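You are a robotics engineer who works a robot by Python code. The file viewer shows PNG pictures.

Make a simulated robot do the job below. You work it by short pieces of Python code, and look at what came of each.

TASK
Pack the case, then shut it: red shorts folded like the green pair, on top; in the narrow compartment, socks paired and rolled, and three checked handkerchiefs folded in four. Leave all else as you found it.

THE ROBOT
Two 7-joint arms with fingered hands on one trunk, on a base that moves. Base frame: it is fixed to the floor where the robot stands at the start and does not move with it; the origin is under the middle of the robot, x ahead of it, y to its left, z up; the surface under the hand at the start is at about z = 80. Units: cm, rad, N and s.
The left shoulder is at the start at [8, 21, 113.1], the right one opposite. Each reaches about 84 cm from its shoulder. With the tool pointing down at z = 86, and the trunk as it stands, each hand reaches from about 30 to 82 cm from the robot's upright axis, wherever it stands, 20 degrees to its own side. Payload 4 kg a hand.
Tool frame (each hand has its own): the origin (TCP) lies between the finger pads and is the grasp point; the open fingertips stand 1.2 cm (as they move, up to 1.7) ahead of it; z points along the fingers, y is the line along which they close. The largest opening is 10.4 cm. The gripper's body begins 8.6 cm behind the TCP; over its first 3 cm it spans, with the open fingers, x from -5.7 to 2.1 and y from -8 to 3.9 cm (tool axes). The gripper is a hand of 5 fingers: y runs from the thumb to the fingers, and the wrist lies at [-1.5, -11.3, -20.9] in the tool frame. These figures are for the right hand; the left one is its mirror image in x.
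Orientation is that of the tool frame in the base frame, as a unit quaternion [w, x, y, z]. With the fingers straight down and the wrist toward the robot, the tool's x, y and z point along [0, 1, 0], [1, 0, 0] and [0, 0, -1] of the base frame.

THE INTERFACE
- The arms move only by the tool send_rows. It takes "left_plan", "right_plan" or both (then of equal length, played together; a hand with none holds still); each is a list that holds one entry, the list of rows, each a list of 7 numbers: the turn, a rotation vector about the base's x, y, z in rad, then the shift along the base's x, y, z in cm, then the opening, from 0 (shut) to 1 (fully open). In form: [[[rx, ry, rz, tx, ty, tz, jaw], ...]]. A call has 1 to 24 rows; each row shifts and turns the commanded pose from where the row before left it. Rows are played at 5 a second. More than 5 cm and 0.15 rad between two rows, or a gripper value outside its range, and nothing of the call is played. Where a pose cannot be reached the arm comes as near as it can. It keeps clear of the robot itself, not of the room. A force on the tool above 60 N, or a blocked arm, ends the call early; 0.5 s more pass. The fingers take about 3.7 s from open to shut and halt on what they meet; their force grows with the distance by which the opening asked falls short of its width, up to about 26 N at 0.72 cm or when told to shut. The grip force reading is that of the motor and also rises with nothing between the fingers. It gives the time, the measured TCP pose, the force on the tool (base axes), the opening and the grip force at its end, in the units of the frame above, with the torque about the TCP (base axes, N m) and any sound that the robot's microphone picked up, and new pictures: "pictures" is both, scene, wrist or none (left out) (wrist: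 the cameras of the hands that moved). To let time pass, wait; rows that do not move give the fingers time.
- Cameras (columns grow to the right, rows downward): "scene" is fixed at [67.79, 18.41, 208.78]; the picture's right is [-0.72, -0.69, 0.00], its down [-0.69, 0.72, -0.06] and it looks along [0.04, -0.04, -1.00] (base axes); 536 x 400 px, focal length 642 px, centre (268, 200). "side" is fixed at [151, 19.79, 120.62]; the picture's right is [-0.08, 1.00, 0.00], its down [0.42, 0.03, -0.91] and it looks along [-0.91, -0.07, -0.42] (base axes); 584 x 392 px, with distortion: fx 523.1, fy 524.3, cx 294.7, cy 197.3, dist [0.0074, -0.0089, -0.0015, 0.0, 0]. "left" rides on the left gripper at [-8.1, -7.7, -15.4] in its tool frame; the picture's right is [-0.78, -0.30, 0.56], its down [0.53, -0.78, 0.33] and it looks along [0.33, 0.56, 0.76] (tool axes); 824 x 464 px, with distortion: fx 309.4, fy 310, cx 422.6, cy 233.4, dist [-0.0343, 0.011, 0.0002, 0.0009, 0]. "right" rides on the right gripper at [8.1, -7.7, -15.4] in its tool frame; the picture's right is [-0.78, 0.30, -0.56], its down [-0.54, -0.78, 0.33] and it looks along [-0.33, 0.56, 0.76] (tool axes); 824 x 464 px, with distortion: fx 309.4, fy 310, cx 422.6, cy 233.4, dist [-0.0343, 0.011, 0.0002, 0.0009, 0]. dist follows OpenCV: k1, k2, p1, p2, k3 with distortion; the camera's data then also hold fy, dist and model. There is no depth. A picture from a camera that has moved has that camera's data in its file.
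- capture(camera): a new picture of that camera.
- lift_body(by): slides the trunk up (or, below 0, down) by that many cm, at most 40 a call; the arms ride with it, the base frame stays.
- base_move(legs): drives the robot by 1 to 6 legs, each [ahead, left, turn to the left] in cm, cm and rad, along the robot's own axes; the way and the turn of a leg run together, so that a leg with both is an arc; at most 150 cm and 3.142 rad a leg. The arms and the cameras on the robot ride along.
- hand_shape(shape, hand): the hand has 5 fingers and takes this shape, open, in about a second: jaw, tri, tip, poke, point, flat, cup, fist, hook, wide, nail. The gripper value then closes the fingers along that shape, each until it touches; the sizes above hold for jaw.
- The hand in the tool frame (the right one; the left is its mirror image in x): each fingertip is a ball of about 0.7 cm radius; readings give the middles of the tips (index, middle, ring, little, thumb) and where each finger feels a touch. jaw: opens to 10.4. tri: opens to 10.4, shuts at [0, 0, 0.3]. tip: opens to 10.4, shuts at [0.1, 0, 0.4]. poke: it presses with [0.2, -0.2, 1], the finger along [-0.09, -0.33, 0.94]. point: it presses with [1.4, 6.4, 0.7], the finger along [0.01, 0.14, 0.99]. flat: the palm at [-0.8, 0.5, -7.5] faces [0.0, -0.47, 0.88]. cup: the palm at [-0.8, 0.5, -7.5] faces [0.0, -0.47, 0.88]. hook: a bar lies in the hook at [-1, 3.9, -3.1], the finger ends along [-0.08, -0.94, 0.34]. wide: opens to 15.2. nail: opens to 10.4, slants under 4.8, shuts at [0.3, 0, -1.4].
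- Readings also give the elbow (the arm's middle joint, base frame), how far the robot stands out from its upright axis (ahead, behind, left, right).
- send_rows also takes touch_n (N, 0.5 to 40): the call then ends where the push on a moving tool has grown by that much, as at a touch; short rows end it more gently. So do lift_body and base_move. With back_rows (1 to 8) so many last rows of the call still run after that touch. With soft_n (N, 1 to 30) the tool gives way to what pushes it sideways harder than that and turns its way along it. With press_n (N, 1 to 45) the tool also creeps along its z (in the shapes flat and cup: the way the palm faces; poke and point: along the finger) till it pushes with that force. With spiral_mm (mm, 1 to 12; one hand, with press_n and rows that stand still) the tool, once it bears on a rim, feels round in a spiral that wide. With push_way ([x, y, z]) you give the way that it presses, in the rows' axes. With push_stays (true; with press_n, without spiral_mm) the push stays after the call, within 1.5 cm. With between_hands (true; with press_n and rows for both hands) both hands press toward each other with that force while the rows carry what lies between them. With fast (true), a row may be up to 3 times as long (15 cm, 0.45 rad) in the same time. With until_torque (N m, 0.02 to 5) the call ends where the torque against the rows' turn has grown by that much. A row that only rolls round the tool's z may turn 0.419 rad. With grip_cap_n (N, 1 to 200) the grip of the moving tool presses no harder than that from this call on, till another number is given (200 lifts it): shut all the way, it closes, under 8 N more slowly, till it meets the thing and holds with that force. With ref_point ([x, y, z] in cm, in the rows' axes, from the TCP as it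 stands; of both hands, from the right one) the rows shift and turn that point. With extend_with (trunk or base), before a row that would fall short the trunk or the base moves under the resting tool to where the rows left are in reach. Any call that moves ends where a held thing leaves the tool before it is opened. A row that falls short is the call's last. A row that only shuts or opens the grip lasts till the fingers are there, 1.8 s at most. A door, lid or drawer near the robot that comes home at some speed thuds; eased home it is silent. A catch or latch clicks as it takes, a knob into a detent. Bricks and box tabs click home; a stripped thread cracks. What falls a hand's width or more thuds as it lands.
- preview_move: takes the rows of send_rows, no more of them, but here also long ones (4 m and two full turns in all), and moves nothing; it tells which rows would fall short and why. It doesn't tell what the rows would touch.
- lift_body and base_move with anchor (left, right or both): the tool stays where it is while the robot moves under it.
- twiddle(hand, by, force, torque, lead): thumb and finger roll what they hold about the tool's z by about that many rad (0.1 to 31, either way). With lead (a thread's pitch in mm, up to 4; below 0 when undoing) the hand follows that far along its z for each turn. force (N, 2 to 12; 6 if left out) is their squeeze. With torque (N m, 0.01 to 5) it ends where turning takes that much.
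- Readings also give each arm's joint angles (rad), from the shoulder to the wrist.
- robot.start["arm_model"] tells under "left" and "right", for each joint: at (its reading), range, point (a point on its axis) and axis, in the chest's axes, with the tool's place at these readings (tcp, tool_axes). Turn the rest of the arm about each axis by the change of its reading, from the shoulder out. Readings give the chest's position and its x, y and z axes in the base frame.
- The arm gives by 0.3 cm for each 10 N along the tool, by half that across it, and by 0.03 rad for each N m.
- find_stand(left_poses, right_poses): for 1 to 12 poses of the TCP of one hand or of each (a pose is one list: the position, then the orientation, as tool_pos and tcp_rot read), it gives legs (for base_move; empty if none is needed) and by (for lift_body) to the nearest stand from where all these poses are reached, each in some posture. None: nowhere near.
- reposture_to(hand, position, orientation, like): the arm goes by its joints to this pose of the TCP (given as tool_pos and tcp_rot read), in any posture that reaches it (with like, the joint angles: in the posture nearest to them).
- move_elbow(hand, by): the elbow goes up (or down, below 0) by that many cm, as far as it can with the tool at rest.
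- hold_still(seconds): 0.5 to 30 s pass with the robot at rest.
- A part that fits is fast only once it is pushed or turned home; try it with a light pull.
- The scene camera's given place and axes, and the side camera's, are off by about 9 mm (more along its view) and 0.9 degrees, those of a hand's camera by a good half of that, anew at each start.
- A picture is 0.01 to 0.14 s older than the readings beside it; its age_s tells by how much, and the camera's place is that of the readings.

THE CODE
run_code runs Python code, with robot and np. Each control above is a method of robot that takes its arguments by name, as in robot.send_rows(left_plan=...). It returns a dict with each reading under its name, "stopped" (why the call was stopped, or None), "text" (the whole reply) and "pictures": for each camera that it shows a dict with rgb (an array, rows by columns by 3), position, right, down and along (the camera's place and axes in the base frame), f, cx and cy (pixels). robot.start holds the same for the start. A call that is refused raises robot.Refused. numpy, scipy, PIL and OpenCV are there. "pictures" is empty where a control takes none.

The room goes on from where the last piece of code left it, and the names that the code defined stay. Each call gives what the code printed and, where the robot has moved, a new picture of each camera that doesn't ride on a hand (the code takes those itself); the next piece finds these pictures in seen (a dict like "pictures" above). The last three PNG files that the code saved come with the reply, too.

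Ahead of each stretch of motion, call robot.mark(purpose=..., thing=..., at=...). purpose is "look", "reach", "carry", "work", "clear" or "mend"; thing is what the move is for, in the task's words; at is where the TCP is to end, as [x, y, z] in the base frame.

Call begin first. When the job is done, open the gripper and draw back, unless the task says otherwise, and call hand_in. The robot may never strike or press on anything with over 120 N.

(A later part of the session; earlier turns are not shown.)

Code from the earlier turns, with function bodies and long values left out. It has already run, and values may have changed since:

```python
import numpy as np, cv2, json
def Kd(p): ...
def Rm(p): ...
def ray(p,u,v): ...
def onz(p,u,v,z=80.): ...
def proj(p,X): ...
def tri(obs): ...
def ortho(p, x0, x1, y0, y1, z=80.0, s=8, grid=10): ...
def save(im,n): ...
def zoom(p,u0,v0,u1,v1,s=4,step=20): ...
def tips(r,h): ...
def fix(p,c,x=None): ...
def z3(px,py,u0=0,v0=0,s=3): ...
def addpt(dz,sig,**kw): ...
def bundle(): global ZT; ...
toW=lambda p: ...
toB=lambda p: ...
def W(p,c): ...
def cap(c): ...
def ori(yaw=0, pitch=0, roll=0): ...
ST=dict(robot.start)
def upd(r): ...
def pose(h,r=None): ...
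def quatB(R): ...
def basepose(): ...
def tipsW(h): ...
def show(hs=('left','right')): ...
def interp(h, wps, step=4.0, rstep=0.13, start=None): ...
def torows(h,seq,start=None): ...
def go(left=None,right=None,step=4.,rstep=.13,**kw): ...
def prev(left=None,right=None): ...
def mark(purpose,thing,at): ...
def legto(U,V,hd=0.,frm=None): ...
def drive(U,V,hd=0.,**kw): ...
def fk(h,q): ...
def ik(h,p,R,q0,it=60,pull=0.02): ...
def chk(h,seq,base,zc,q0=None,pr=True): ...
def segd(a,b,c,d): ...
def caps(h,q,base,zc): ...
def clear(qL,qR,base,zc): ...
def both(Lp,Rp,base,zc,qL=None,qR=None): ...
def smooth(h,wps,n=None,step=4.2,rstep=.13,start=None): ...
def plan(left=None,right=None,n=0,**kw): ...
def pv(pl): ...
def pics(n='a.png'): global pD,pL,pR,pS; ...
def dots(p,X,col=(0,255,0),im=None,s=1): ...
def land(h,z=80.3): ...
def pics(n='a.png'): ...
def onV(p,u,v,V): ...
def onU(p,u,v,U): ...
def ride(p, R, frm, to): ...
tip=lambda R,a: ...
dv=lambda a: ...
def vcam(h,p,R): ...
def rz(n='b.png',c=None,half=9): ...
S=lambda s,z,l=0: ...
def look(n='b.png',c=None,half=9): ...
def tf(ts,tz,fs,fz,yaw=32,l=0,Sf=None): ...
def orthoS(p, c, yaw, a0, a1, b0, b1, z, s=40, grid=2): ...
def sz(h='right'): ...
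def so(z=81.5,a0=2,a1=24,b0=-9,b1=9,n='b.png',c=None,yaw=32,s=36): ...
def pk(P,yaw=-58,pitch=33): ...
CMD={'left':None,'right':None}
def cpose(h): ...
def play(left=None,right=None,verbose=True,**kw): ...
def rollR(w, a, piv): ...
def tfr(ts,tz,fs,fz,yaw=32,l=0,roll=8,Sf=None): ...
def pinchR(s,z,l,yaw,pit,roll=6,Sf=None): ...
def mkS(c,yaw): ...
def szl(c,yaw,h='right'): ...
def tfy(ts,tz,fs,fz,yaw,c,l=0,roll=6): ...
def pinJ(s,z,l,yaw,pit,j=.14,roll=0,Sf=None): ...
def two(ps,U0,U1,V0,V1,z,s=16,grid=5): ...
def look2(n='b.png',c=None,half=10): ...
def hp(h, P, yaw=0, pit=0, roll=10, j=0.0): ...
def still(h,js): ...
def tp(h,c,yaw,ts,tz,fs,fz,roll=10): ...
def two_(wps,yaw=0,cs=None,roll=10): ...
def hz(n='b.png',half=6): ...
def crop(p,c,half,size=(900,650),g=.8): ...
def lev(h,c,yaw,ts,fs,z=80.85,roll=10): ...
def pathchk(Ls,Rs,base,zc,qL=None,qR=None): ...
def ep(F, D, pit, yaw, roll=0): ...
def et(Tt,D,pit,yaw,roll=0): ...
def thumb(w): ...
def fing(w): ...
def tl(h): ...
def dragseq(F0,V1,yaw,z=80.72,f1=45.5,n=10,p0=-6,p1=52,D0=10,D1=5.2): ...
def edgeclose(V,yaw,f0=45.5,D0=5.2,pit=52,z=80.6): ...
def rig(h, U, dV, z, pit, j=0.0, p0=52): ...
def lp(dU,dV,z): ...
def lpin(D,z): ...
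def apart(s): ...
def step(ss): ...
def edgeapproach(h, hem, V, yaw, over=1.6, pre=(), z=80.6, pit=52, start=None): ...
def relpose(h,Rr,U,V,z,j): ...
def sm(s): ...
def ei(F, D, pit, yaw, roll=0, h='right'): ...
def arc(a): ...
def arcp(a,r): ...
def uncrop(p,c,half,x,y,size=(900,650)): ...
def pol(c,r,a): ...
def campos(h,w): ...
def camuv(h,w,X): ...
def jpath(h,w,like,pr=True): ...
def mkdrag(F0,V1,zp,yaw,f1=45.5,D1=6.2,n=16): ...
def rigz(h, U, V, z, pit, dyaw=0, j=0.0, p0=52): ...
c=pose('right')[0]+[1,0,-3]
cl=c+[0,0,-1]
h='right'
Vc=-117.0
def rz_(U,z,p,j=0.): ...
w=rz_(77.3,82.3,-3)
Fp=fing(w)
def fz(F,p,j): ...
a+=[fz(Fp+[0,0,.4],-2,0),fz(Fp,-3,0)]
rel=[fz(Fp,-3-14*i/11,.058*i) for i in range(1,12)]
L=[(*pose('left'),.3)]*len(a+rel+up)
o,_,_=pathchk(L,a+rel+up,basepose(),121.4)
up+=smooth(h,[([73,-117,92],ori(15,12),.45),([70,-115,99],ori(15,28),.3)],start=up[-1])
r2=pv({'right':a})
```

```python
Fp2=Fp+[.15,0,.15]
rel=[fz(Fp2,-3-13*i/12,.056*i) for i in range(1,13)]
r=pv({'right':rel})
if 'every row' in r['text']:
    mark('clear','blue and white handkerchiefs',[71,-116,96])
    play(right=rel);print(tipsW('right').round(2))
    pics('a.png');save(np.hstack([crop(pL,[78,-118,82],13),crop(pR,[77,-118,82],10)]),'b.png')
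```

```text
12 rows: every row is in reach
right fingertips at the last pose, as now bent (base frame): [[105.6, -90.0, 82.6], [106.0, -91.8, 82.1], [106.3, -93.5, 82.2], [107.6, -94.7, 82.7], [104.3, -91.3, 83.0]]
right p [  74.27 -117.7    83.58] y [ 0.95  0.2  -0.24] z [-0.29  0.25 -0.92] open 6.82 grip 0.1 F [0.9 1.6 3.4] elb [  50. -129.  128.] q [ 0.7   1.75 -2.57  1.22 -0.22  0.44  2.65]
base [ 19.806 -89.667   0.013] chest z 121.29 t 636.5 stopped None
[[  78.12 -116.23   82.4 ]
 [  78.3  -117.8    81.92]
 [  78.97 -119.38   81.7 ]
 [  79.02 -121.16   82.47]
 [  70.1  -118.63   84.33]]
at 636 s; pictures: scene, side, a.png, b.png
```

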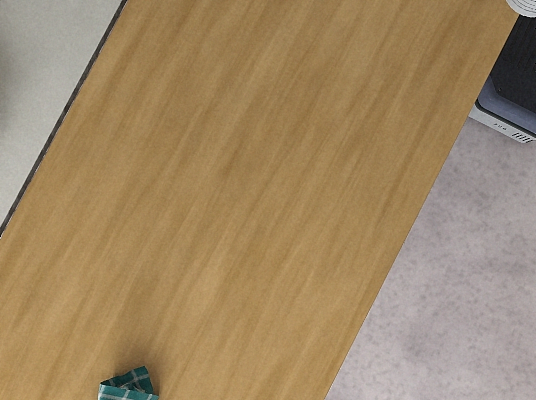

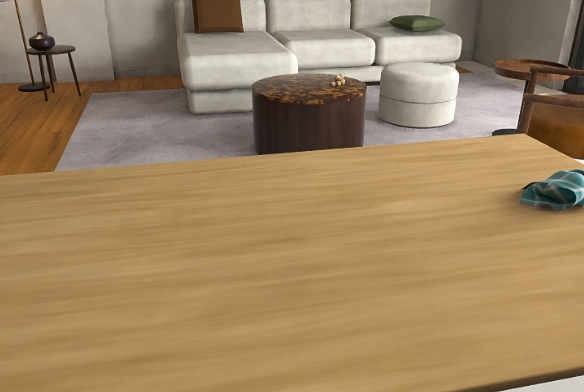

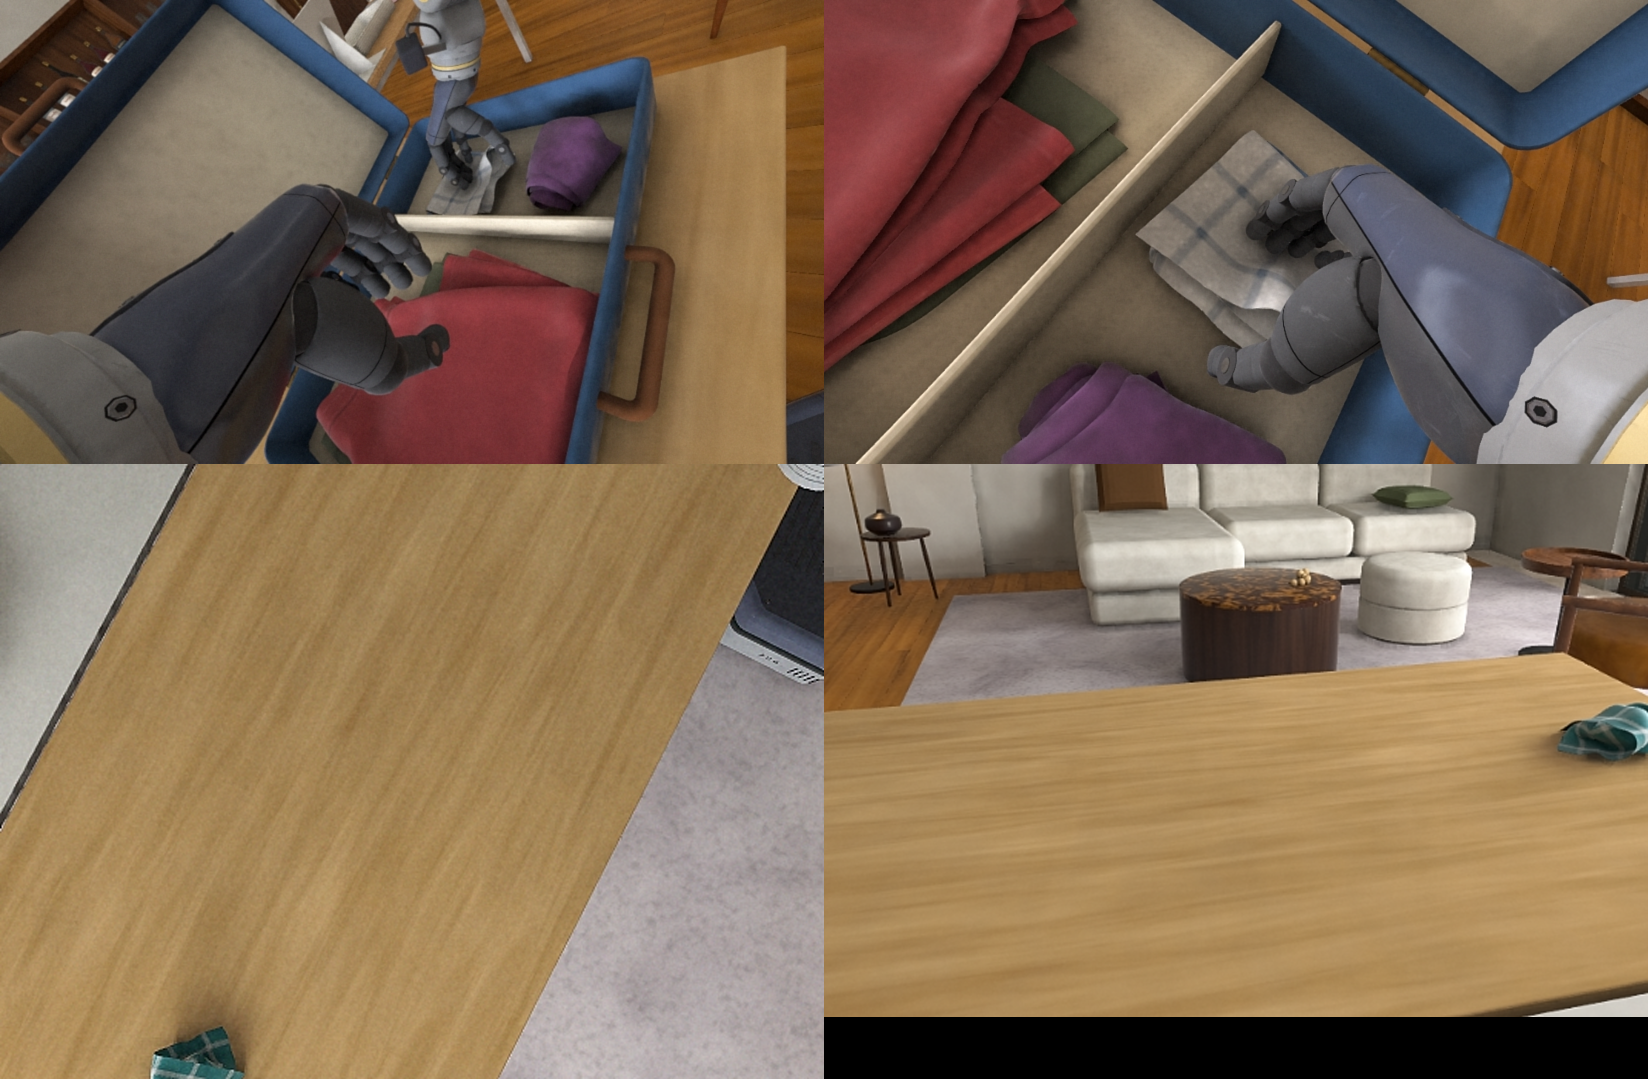

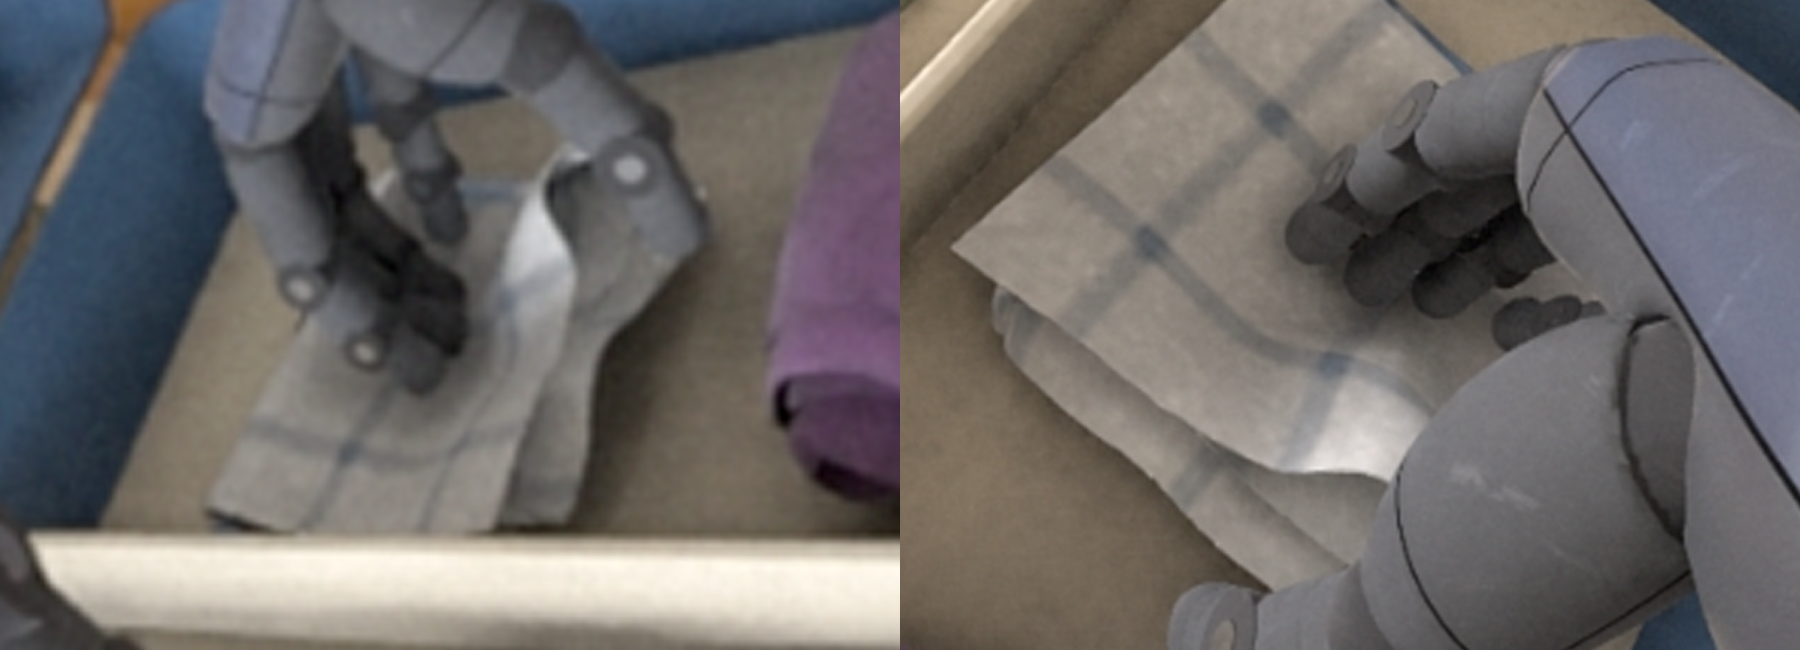

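```python
p,R=pose('right')
for wps in ([(p+[0,0,1.5],R,.66),(p+[-.5,0,5],ori(14,-2,12),.6),([71,-116,94],ori(15,18),.45),([66,-113,99],ori(15,30),.3)],
            [(p+[0,0,1.5],R,.66),(p+[0,0,5],ori(14,5,6),.6),([75,-117,92],ori(15,28),.45),([72,-115,97],ori(15,40),.3)]):
    s_=smooth('right',wps,step=3);r=pv({'right':s_})
    print([thumb(w).round(1).tolist() for w in s_[:5]])
```

```text
8 rows: right hand would fall short: row 3, 4, 5, 6, 7, 8 (row 3: the arm would meet the robot's body; short by 1.8 cm and 0.122 rad; another posture of the arm reaches the last pose; with extend_with the robot looks for a place from which the rows are in reach)
right fingertips at the last pose, as now bent (base frame): [[98.6, -86.6, 100.6], [99.5, -88.0, 100.6], [100.5, -89.3, 101.1], [100.4, -91.1, 101.9], [92.7, -91.1, 96.5]]
[[70.2, -118.5, 86.6], [70.1, -118.5, 88.0], [69.8, -118.4, 89.3], [69.4, -117.8, 90.6], [68.6, -117.1, 92.1]]
9 rows: right hand would fall short: row 2, 4, 5, 6, 7, 8, 9 (row 2: the arm would meet the robot's body; short by 1.2 cm and 0.122 rad; another posture of the arm reaches the last pose; with extend_with the robot looks for a place from which the rows are in reach)
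right fingertips at the last pose, as now bent (base frame): [[104.6, -86.9, 99.3], [105.5, -88.3, 99.3], [106.4, -89.7, 99.8], [106.3, -91.6, 100.4], [99.4, -91.0, 93.9]]
[[70.2, -118.5, 86.3], [70.3, -118.5, 87.1], [70.5, -118.6, 87.6], [70.7, -118.5, 88.1], [71.3, -118.3, 88.7]]
at 636 s; pictures: scene, side
```

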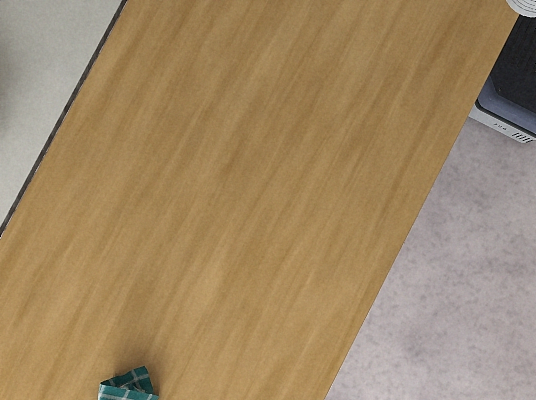

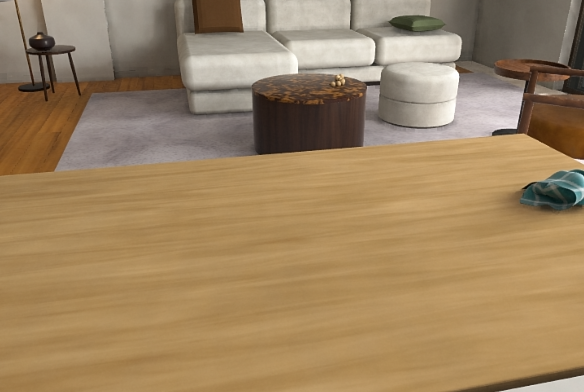

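```python
r=upd(robot.lift_body(by=9));CMD['right']=None;CMD['left']=None;show()
pics('a.png');save(two([pL,pR],62,92,-130,-106,81.8,s=28,grid=2),'b.png')
b=basepose()
wR=(np.array([b[0]+51,b[1]-22,104]),ori(25,8),.3)
q1=jpath('right',wR,[0.3,1.12,-1.2,1.2,0.87,-0.93,0.54])
for yw in(20,35,45):
    print(camuv('right',(np.array([61,10,99.]),ori(yw,8)),[77,42,81]),camuv('right',(np.array([63,22,97.]),ori(yw,8)),[77,42,81]),camuv('left',(np.array([64,52,97.]),ori(-yw,8)),[77,42,81]))
```

```text
left p [ 61.33 -94.92 108.99] y [ 0.64 -0.75  0.18] z [ 0.12 -0.13 -0.98] open 3.24 grip 0.2 F [1.1 1.6 0.8] elb [ 52. -51. 126.] q [ 0.54  1.43 -1.6   2.03  0.88 -0.95  0.79]
right p [  74.2  -117.69   92.31] y [ 0.95  0.21 -0.25] z [-0.3   0.25 -0.92] open 6.86 grip 0.1 F [ 0.4 -0.1 -0.5] elb [  50. -129.  137.] q [ 0.69  1.74 -2.58  1.22 -0.21  0.45  2.65]
base [ 19.806 -89.667   0.013] chest z 130.35 t 638.1 stopped None
[  73.8 -117.    92.3] [-0.29  0.25 -0.92] elb [  50. -130.  137.] clear 16.3
[  76.8 -109.9   92.9] [-0.04  0.35 -0.94] elb [  48. -132.  132.] clear 11.3
[  79.4 -106.9   95.4] [ 0.19  0.35 -0.92] elb [  46. -134.  128.] clear 7.7
[  80.4 -107.1   97.9] [ 0.3   0.26 -0.92] elb [  44. -135.  123.] clear 5.9
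[  79.1 -108.7   99.8] [ 0.28  0.15 -0.95] elb [  41. -135.  119.] clear 5.5
[  75.6 -110.3  101.7] [ 0.2   0.09 -0.98] elb [  38. -135.  115.] clear 6.4
[  70.8 -111.7  104. ] [ 0.13  0.06 -0.99] elb [  35. -133.  111.] clear 9.8
[ 1.2   0.92 -1.32  1.86  0.94 -1.16  0.04] 1.9131948672901813e-14 0.6701065307450644
(array([235.,  71.]), array([ 49.1,  14.3, 113.2]), np.float64(39.9)) (array([292., 139.]), array([ 51.1,  26.3, 111.2]), np.float64(38.1)) (array([503., 204.]), array([ 52.1,  47.7, 111.2]), np.float64(38.2))
(array([307.,  94.]), array([ 48.4,  11. , 113.2]), np.float64(46.0)) (array([341., 154.]), array([ 50.4,  23. , 111.2]), np.float64(41.9)) (array([473., 219.]), array([ 51.4,  51. , 111.2]), np.float64(40.1))
(array([347., 112.]), array([ 48.4,   8.8, 113.2]), np.float64(49.5)) (array([369., 168.]), array([ 50.4,  20.8, 111.2]), np.float64(44.0)) (array([455., 231.]), array([ 51.4,  53.2, 111.2]), np.float64(40.9))
at 638 s; pictures: scene, side, a.png, b.png
```

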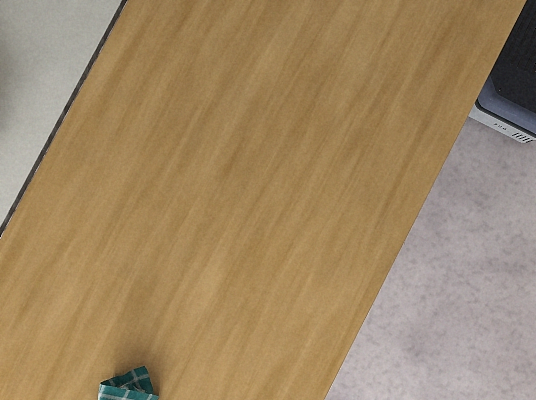

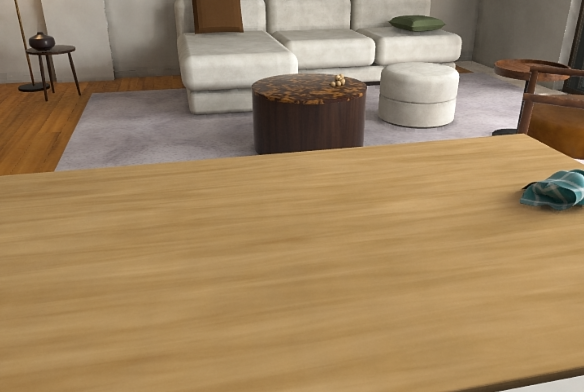

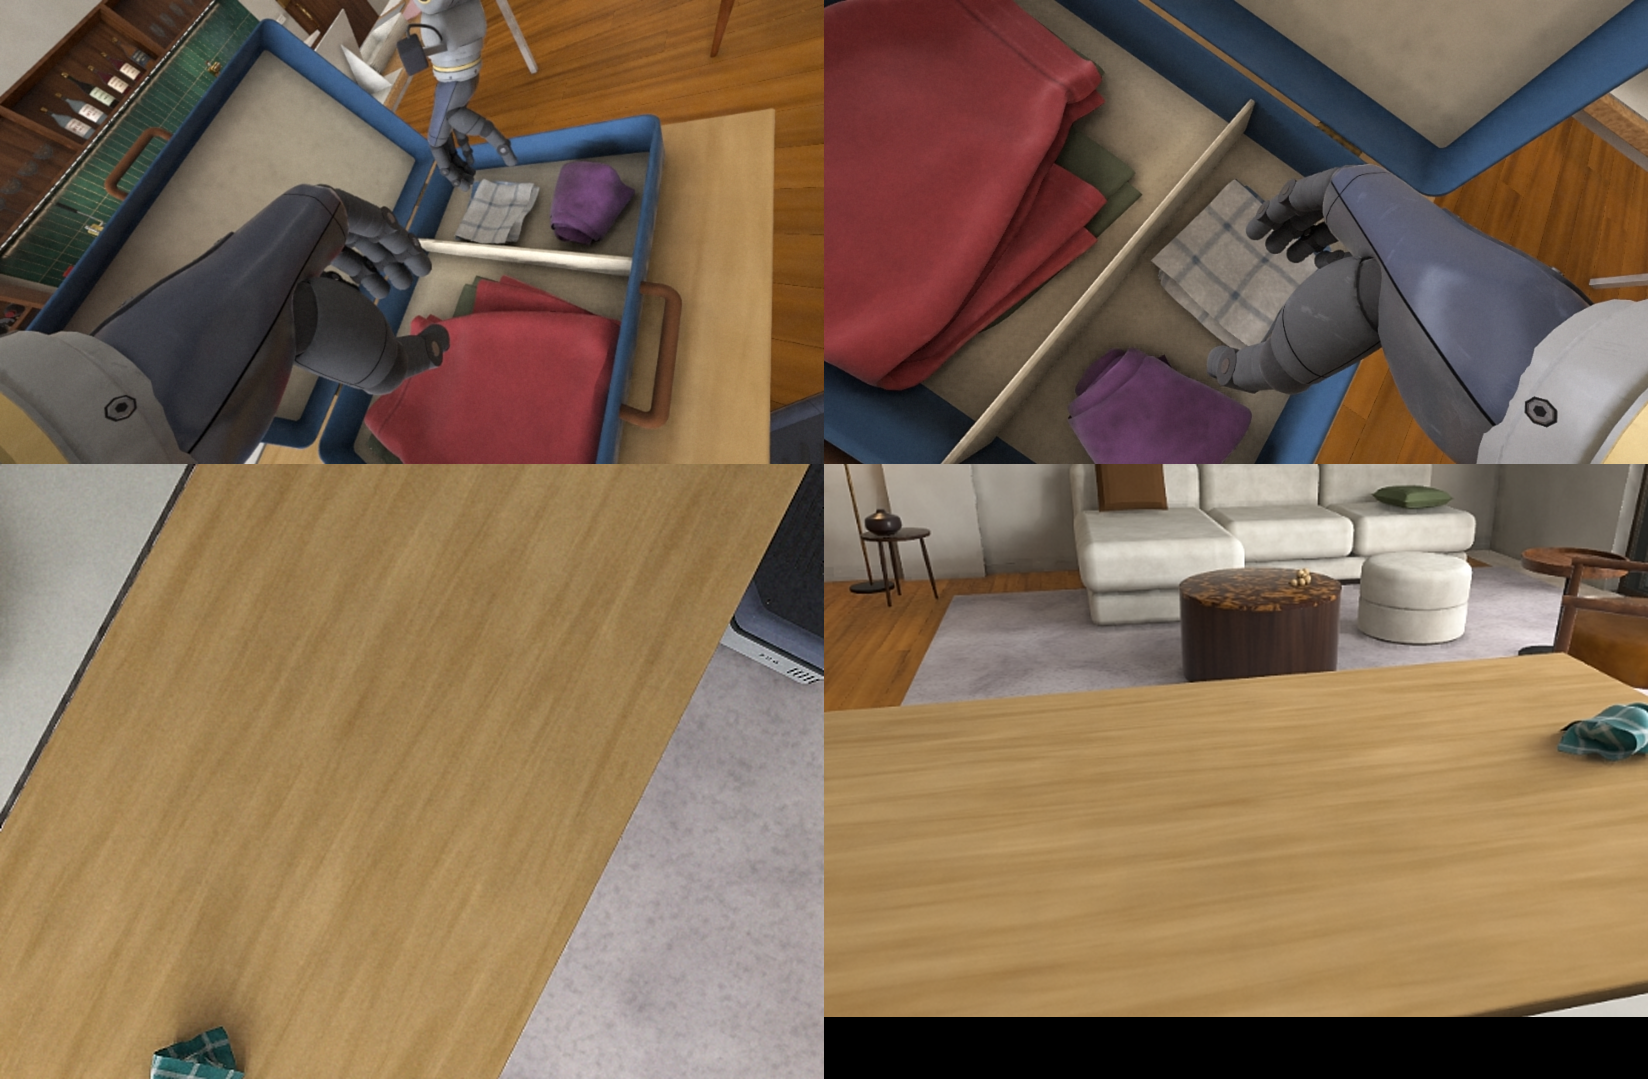

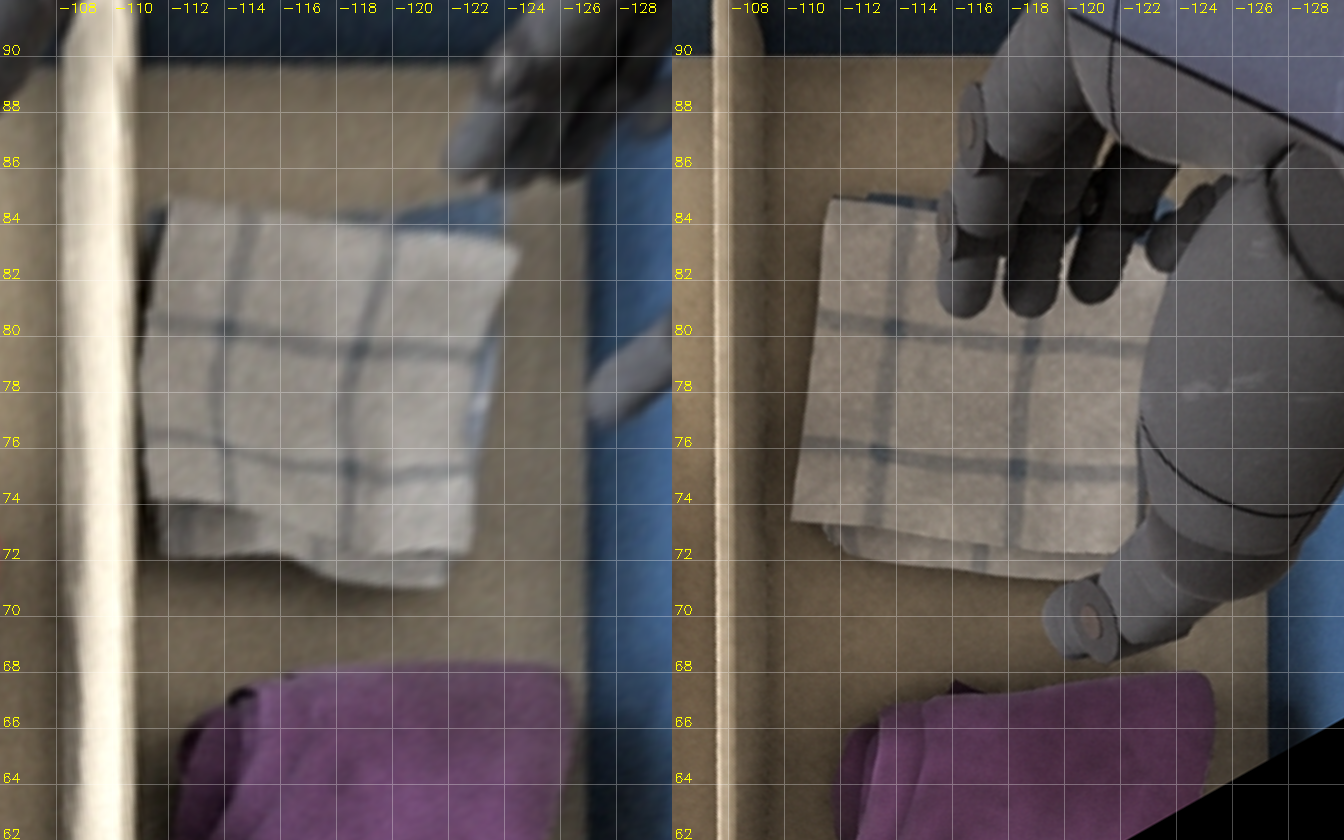

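```python
b=basepose()
mark('reach','teal handkerchief',[68,40,92])
L=smooth('left',[([b[0]+54,b[1]+24,106],ori(-22,8),.3)])
r=pv({'left':L})
if 'every row' in r['text']:
    play(left=L,verbose=False)
    wR=(np.array([b[0]+54,b[1]-7,106]),ori(30,8),.3)
    q1=jpath('right',wR,[0.3,1.12,-1.2,1.2,0.87,-0.93,0.54])
```

```text
8 rows: every row is in reach
left fingertips at the last pose, as now bent (base frame): [[91.8, -42.2, 106.0], [92.0, -40.5, 106.0], [92.1, -38.8, 106.4], [92.2, -37.3, 107.6], [87.3, -41.2, 105.4]]
[  73.9 -117.    92.4] [-0.29  0.25 -0.92] elb [  50. -130.  137.] clear 31.0
[  78.  -107.2   94.1] [-0.04  0.34 -0.94] elb [  50. -131.  133.] clear 31.0
[  80.9 -100.8   97.5] [ 0.17  0.37 -0.91] elb [  50. -131.  130.] clear 30.1
[ 82.2 -97.6 100.7] [ 0.3   0.32 -0.9 ] elb [  50. -131.  126.] clear 25.4
[ 81.3 -96.4 103. ] [ 0.31  0.23 -0.92] elb [  49. -131.  122.] clear 22.2
[ 78.4 -96.3 104.6] [ 0.24  0.14 -0.96] elb [  48. -130.  119.] clear 20.7
[ 73.8 -96.7 106. ] [ 0.12  0.07 -0.99] elb [  47. -129.  115.] clear 21.4
[ 0.71  1.09 -1.33  1.76  0.8  -1.15  0.43] 1.464821375527116e-14 0.8104976336124641
at 641 s; pictures: scene, side
```

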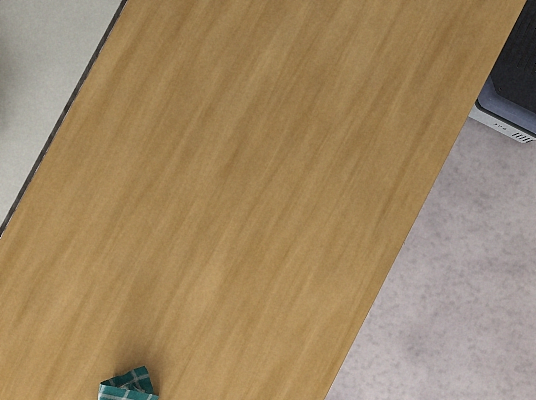

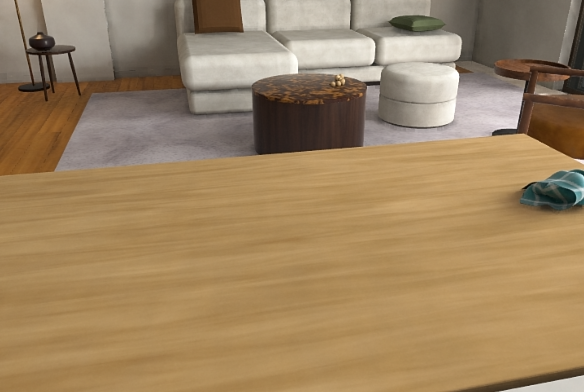

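```python
r=upd(robot.reposture_to(hand='right',position=[float(v) for v in toB(wR[0])],orientation=quatB(wR[1]),like=[float(v) for v in q1]));CMD['right']=None
drive(10,28,0)
r=upd(robot.lift_body(by=121.6-ST['chest position'][2]));show()
pics('a.png');c=[77,42,82];save(np.vstack([np.hstack([crop(pL,c,13),crop(pR,c,13)]),np.hstack([crop(pD,c,13),crop(pS,c,13)])]),'b.png')
```

```text
left p [ 61.6  53.  106. ] y [ 0.92 -0.36  0.14] z [ 0.13 -0.05 -0.99] open 3.24 grip 0.0 F [-0.8  0.7 -0.4] elb [ 25.  78. 127.] q [ 1.15  1.46 -1.67  1.75  1.22 -0.72  0.31]
right p [ 62.17  21.71 105.95] y [0.85 0.51 0.14] z [ 0.12  0.07 -0.99] open 6.86 grip 0.2 F [ 0.9  2.1 -0.1] elb [ 35. -10. 114.] q [ 0.72  1.03 -1.31  1.78  0.76 -1.17  0.4 ]
base [ 8.091 27.683  0.035] chest z 130.45 t 650.9 stopped None
left p [61.53 53.05 97.21] y [ 0.92 -0.36  0.14] z [ 0.13 -0.05 -0.99] open 3.24 grip 0.0 F [0.3 1.1 0.6] elb [ 25.  78. 118.] q [ 1.15  1.46 -1.67  1.75  1.22 -0.72  0.32]
right p [62.12 21.8  97.17] y [0.85 0.51 0.14] z [ 0.12  0.07 -0.99] open 6.86 grip 0.0 F [-1.9 -1.5 -0.3] elb [ 35. -10. 105.] q [ 0.72  1.03 -1.31  1.78  0.76 -1.17  0.41]
base [ 8.104 27.689  0.035] chest z 121.61 t 652.5 stopped None
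at 653 s; pictures: scene, side, a.png, b.png
```

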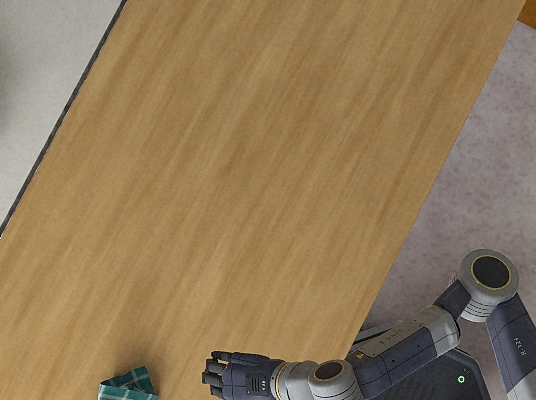

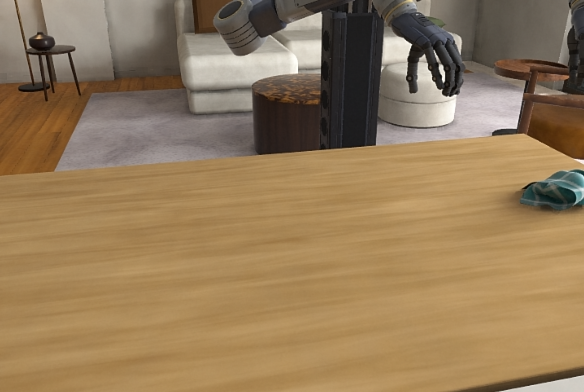

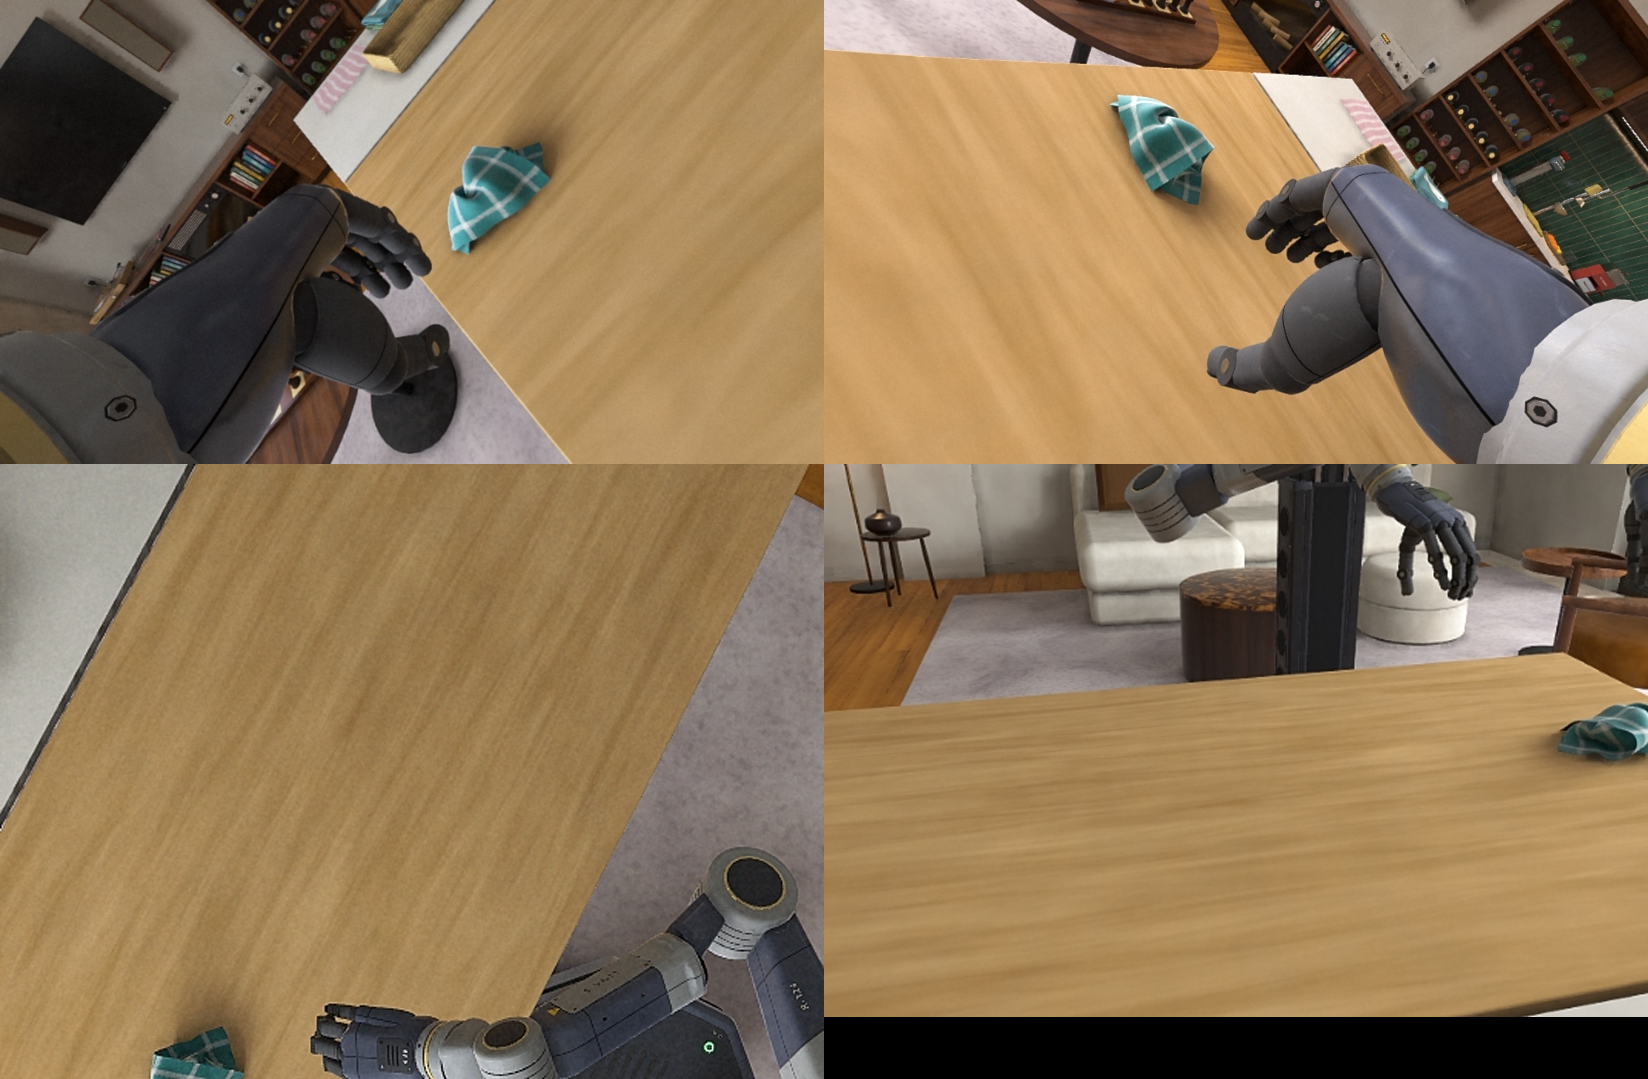

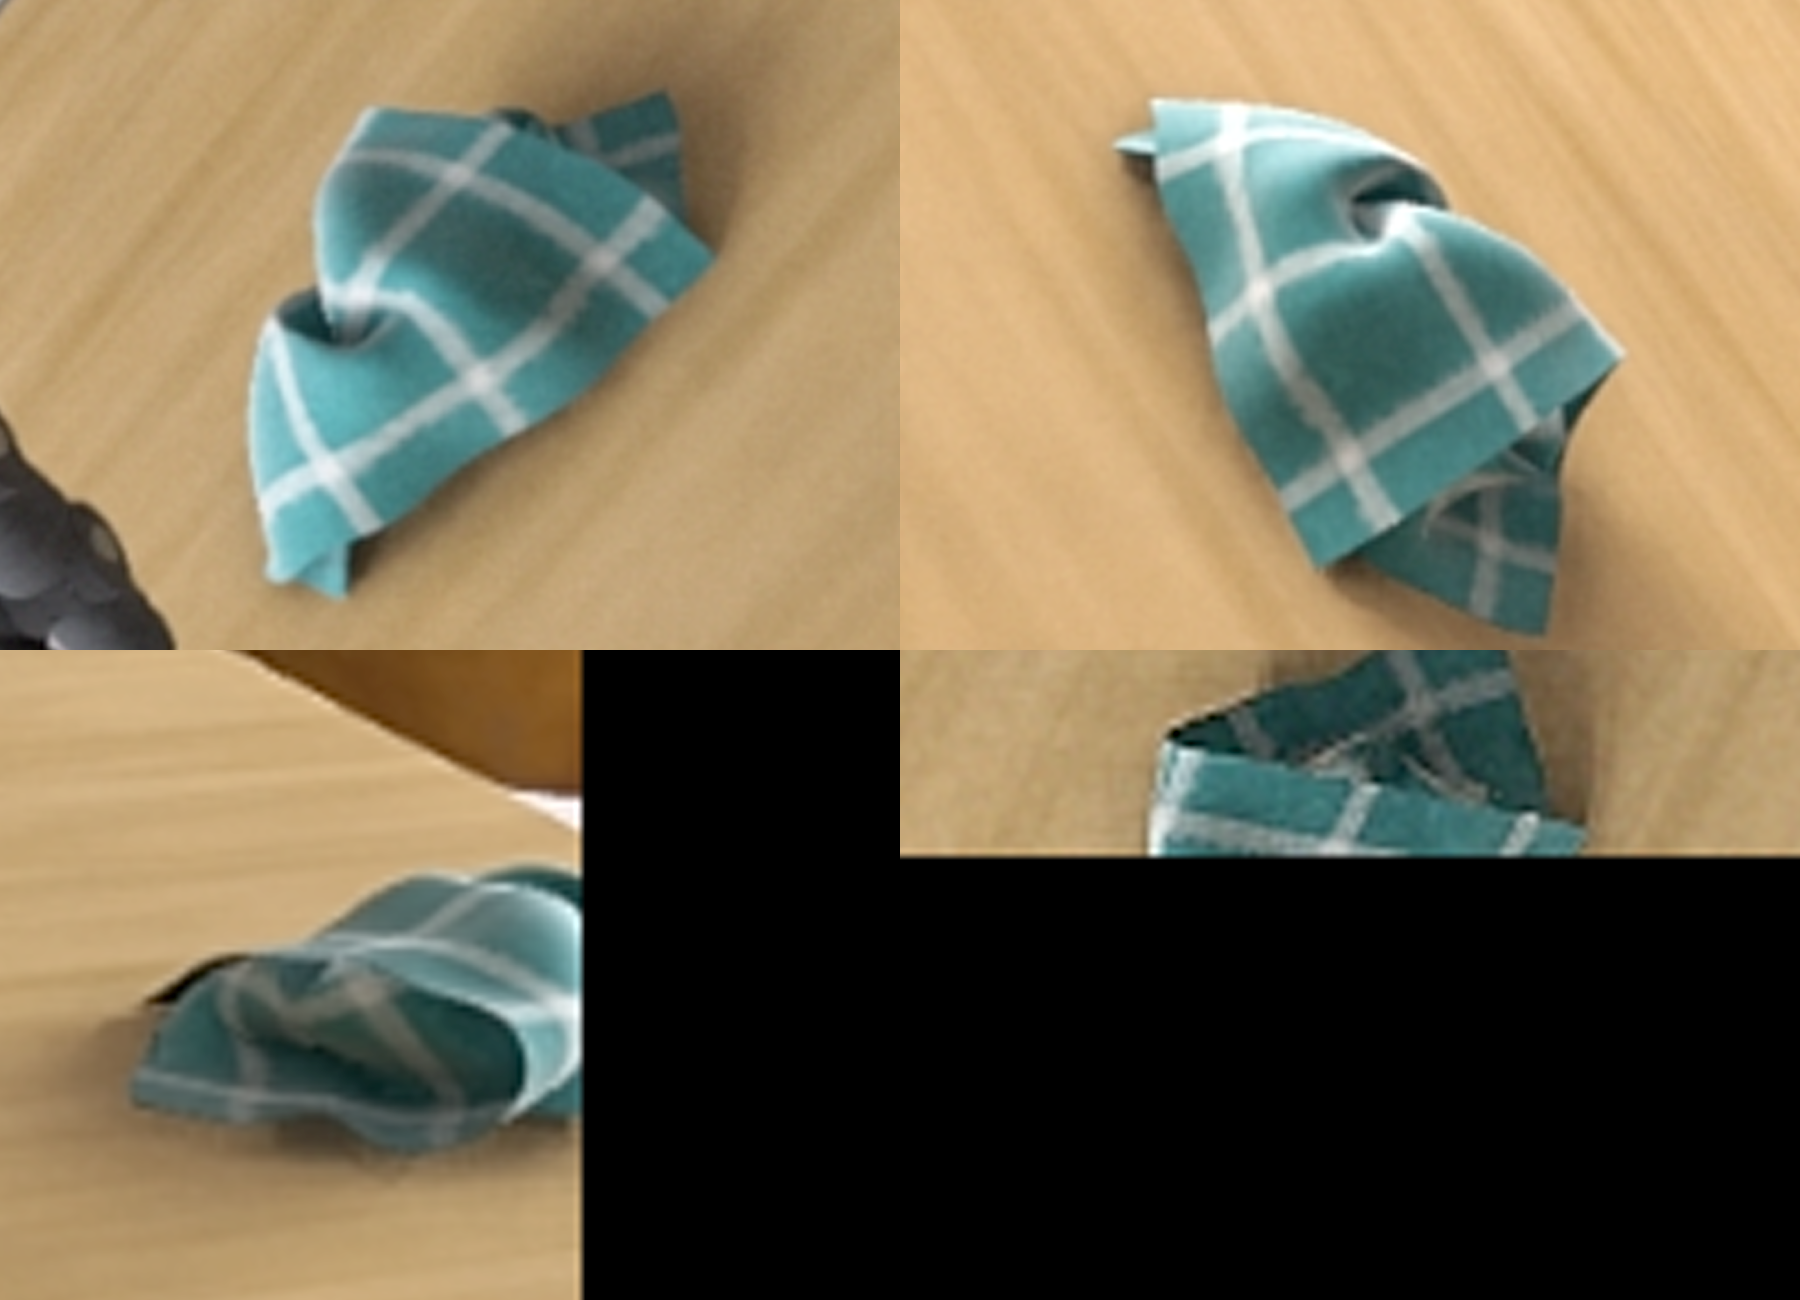

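```python
c=[77,42,82]
P=dict(A=[(pL,715,260),(pR,420,568)],B=[(pL,668,92),(pR,648,635)],Lbend=[(pL,270,578),(pR,253,100)],Ctip=[(pL,346,598),(pR,213,148)],
 x1=[(pL,598,265),(pR,448,462)],x2=[(pL,480,380),(pR,358,292)],x3=[(pL,328,470),(pR,334,130)],x4=[(pL,458,176),(pR,596,366)],top=[(pL,358,298),(pR,497,218)],far=[(pL,372,108),(pR,724,352)],
 h1=[(pL,660,303),(pR,390,503)],h2=[(pL,520,422),(pR,312,332)],h3=[(pL,368,528),(pR,262,170)],g1=[(pL,650,205),(pR,483,522)],g2=[(pL,502,128),(pR,635,422)])
for k,v in P.items():
    X,res=tri([uncrop(p,c,13,x,y) for p,x,y in v]);print(k,X.round(1),res)
save(two([pL,pR],64,92,28,58,81.5,s=26,grid=2),'b.png')
```

```text
A [73.1 36.4 80.1] [array([-0.5, -0.4]), array([-0.5,  0.3])]
B [78.2 32.5 80.3] [array([-0.7, -0.5]), array([-0.7,  0.4])]
Lbend [76.7 50.7 80.9] [array([0.8, 0.7]), array([ 0.9, -0.5])]
Ctip [75.  49.7 80.2] [array([-0.3, -0.2]), array([-0.3,  0.2])]
x1 [74.8 38.4 81.5] [array([0.1, 0.1]), array([ 0.1, -0.1])]
x2 [74.4 43.  82.6] [array([-0.2, -0.1]), array([-0.2,  0.1])]
x3 [76.  47.3 83.3] [array([-1. , -0.9]), array([-1.1,  0.7])]
x4 [78.6 38.8 84. ] [array([-0.3, -0.3]), array([-0.3,  0.2])]
top [78.  43.2 84.6] [array([-0.5, -0.5]), array([-0.6,  0.4])]
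far [83.  38.2 84.4] [array([-0.3, -0.3]), array([-0.3,  0.2])]
h1 [73.3 38.2 80.4] [array([-0.2, -0.1]), array([-0.2,  0.1])]
h2 [73.7 43.  81.1] [array([-0.1, -0.1]), array([-0.2,  0.1])]
h3 [74.9 47.8 81.5] [array([-0.1, -0.1]), array([-0.1,  0.1])]
g1 [74.5 36.5 81.7] [array([0.4, 0.3]), array([ 0.5, -0.3])]
g2 [78.7 37.  83.9] [array([-0.6, -0.5]), array([-0.6,  0.4])]
at 653 s; pictures: b.png
```

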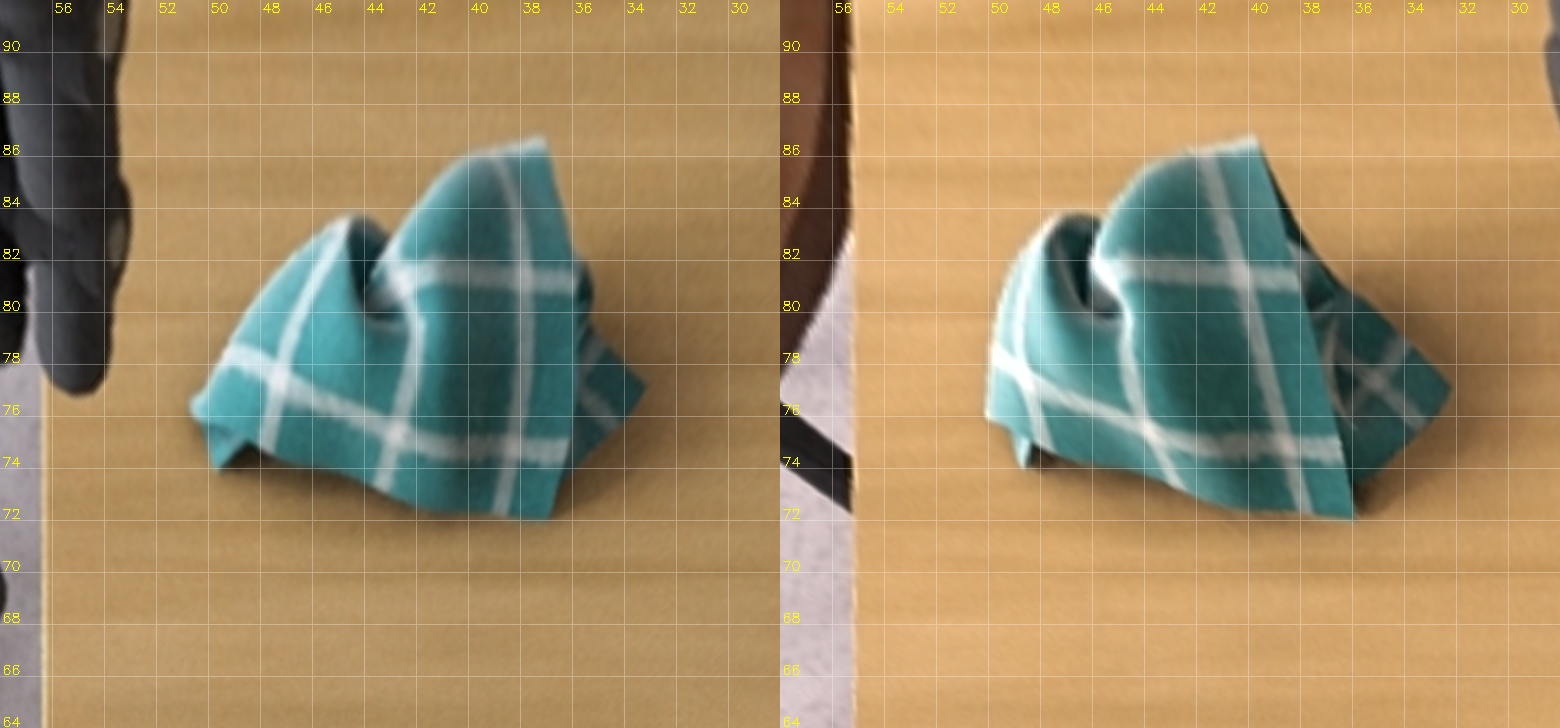

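```python
F0=np.array([78.0,34.9]);yw=22;rl=-6
wr=[ei([F0[0]-1.5,F0[1]-2.5,88],9,-4,yw+3,rl/2),ei([F0[0]-.1,F0[1]-.7,83.5],9.5,-6,yw,rl),ei([F0[0],F0[1]-.3,81.8],9.5,-6,yw,rl)]
R_=smooth('right',wr,step=3.3)+[ei([*F0,81.0],9.5,-6,yw,rl),ei([*F0,80.55],9.5,-6,yw,rl)]
L=[(*pose('left'),.3)]*len(R_)
o,_,_=pathchk(L,R_,basepose(),121.6);print(o[:,[3,4,6]].T)
r=pv({'right':R_})
if 'every row' in r['text'] and o[:,6].min()>2:
    mark('reach','teal handkerchief',R_[-1][0])
    play(right=R_);print(tipsW('right').round(2))
    pics('a.png');c=[77,37,81];save(np.hstack([crop(pL,c,11),crop(pR,c,9)]),'b.png')
```

```text
[[ 0.    0.    0.    0.    0.    0.    0.    0.    0.  ]
 [ 0.85  0.86  0.88  0.89  0.88  0.71  0.57  0.54  0.52]
 [18.07 16.52 15.66 14.61 12.13  9.42  7.97  7.71  7.75]]
9 rows: every row is in reach
right fingertips at the last pose, as now bent (base frame): [[64.2, 55.3, 80.6], [65.3, 54.0, 80.8], [66.5, 52.8, 81.2], [67.2, 51.8, 82.7], [58.0, 49.6, 81.6]]
| right_touch: [[0.99, 5.02, 1.14], -, -, -, -]
right p [73.98 32.73 81.64] y [ 0.92  0.37 -0.1 ] z [-0.05 -0.13 -0.99] open 7.85 grip 0.1 F [-0.6  0.5  3.7] elb [ 44.   9. 108.] q [-0.1   1.13 -1.24  0.6   0.74 -0.91  0.43]
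base [ 8.091 27.683  0.035] chest z 121.57 t 654.8 stopped None
[[77.97 34.94 80.74]
 [78.74 33.37 80.9 ]
 [79.45 31.94 81.49]
 [80.11 30.9  83.07]
 [69.5  30.87 81.85]]
at 655 s; pictures: scene, side, a.png, b.png
```

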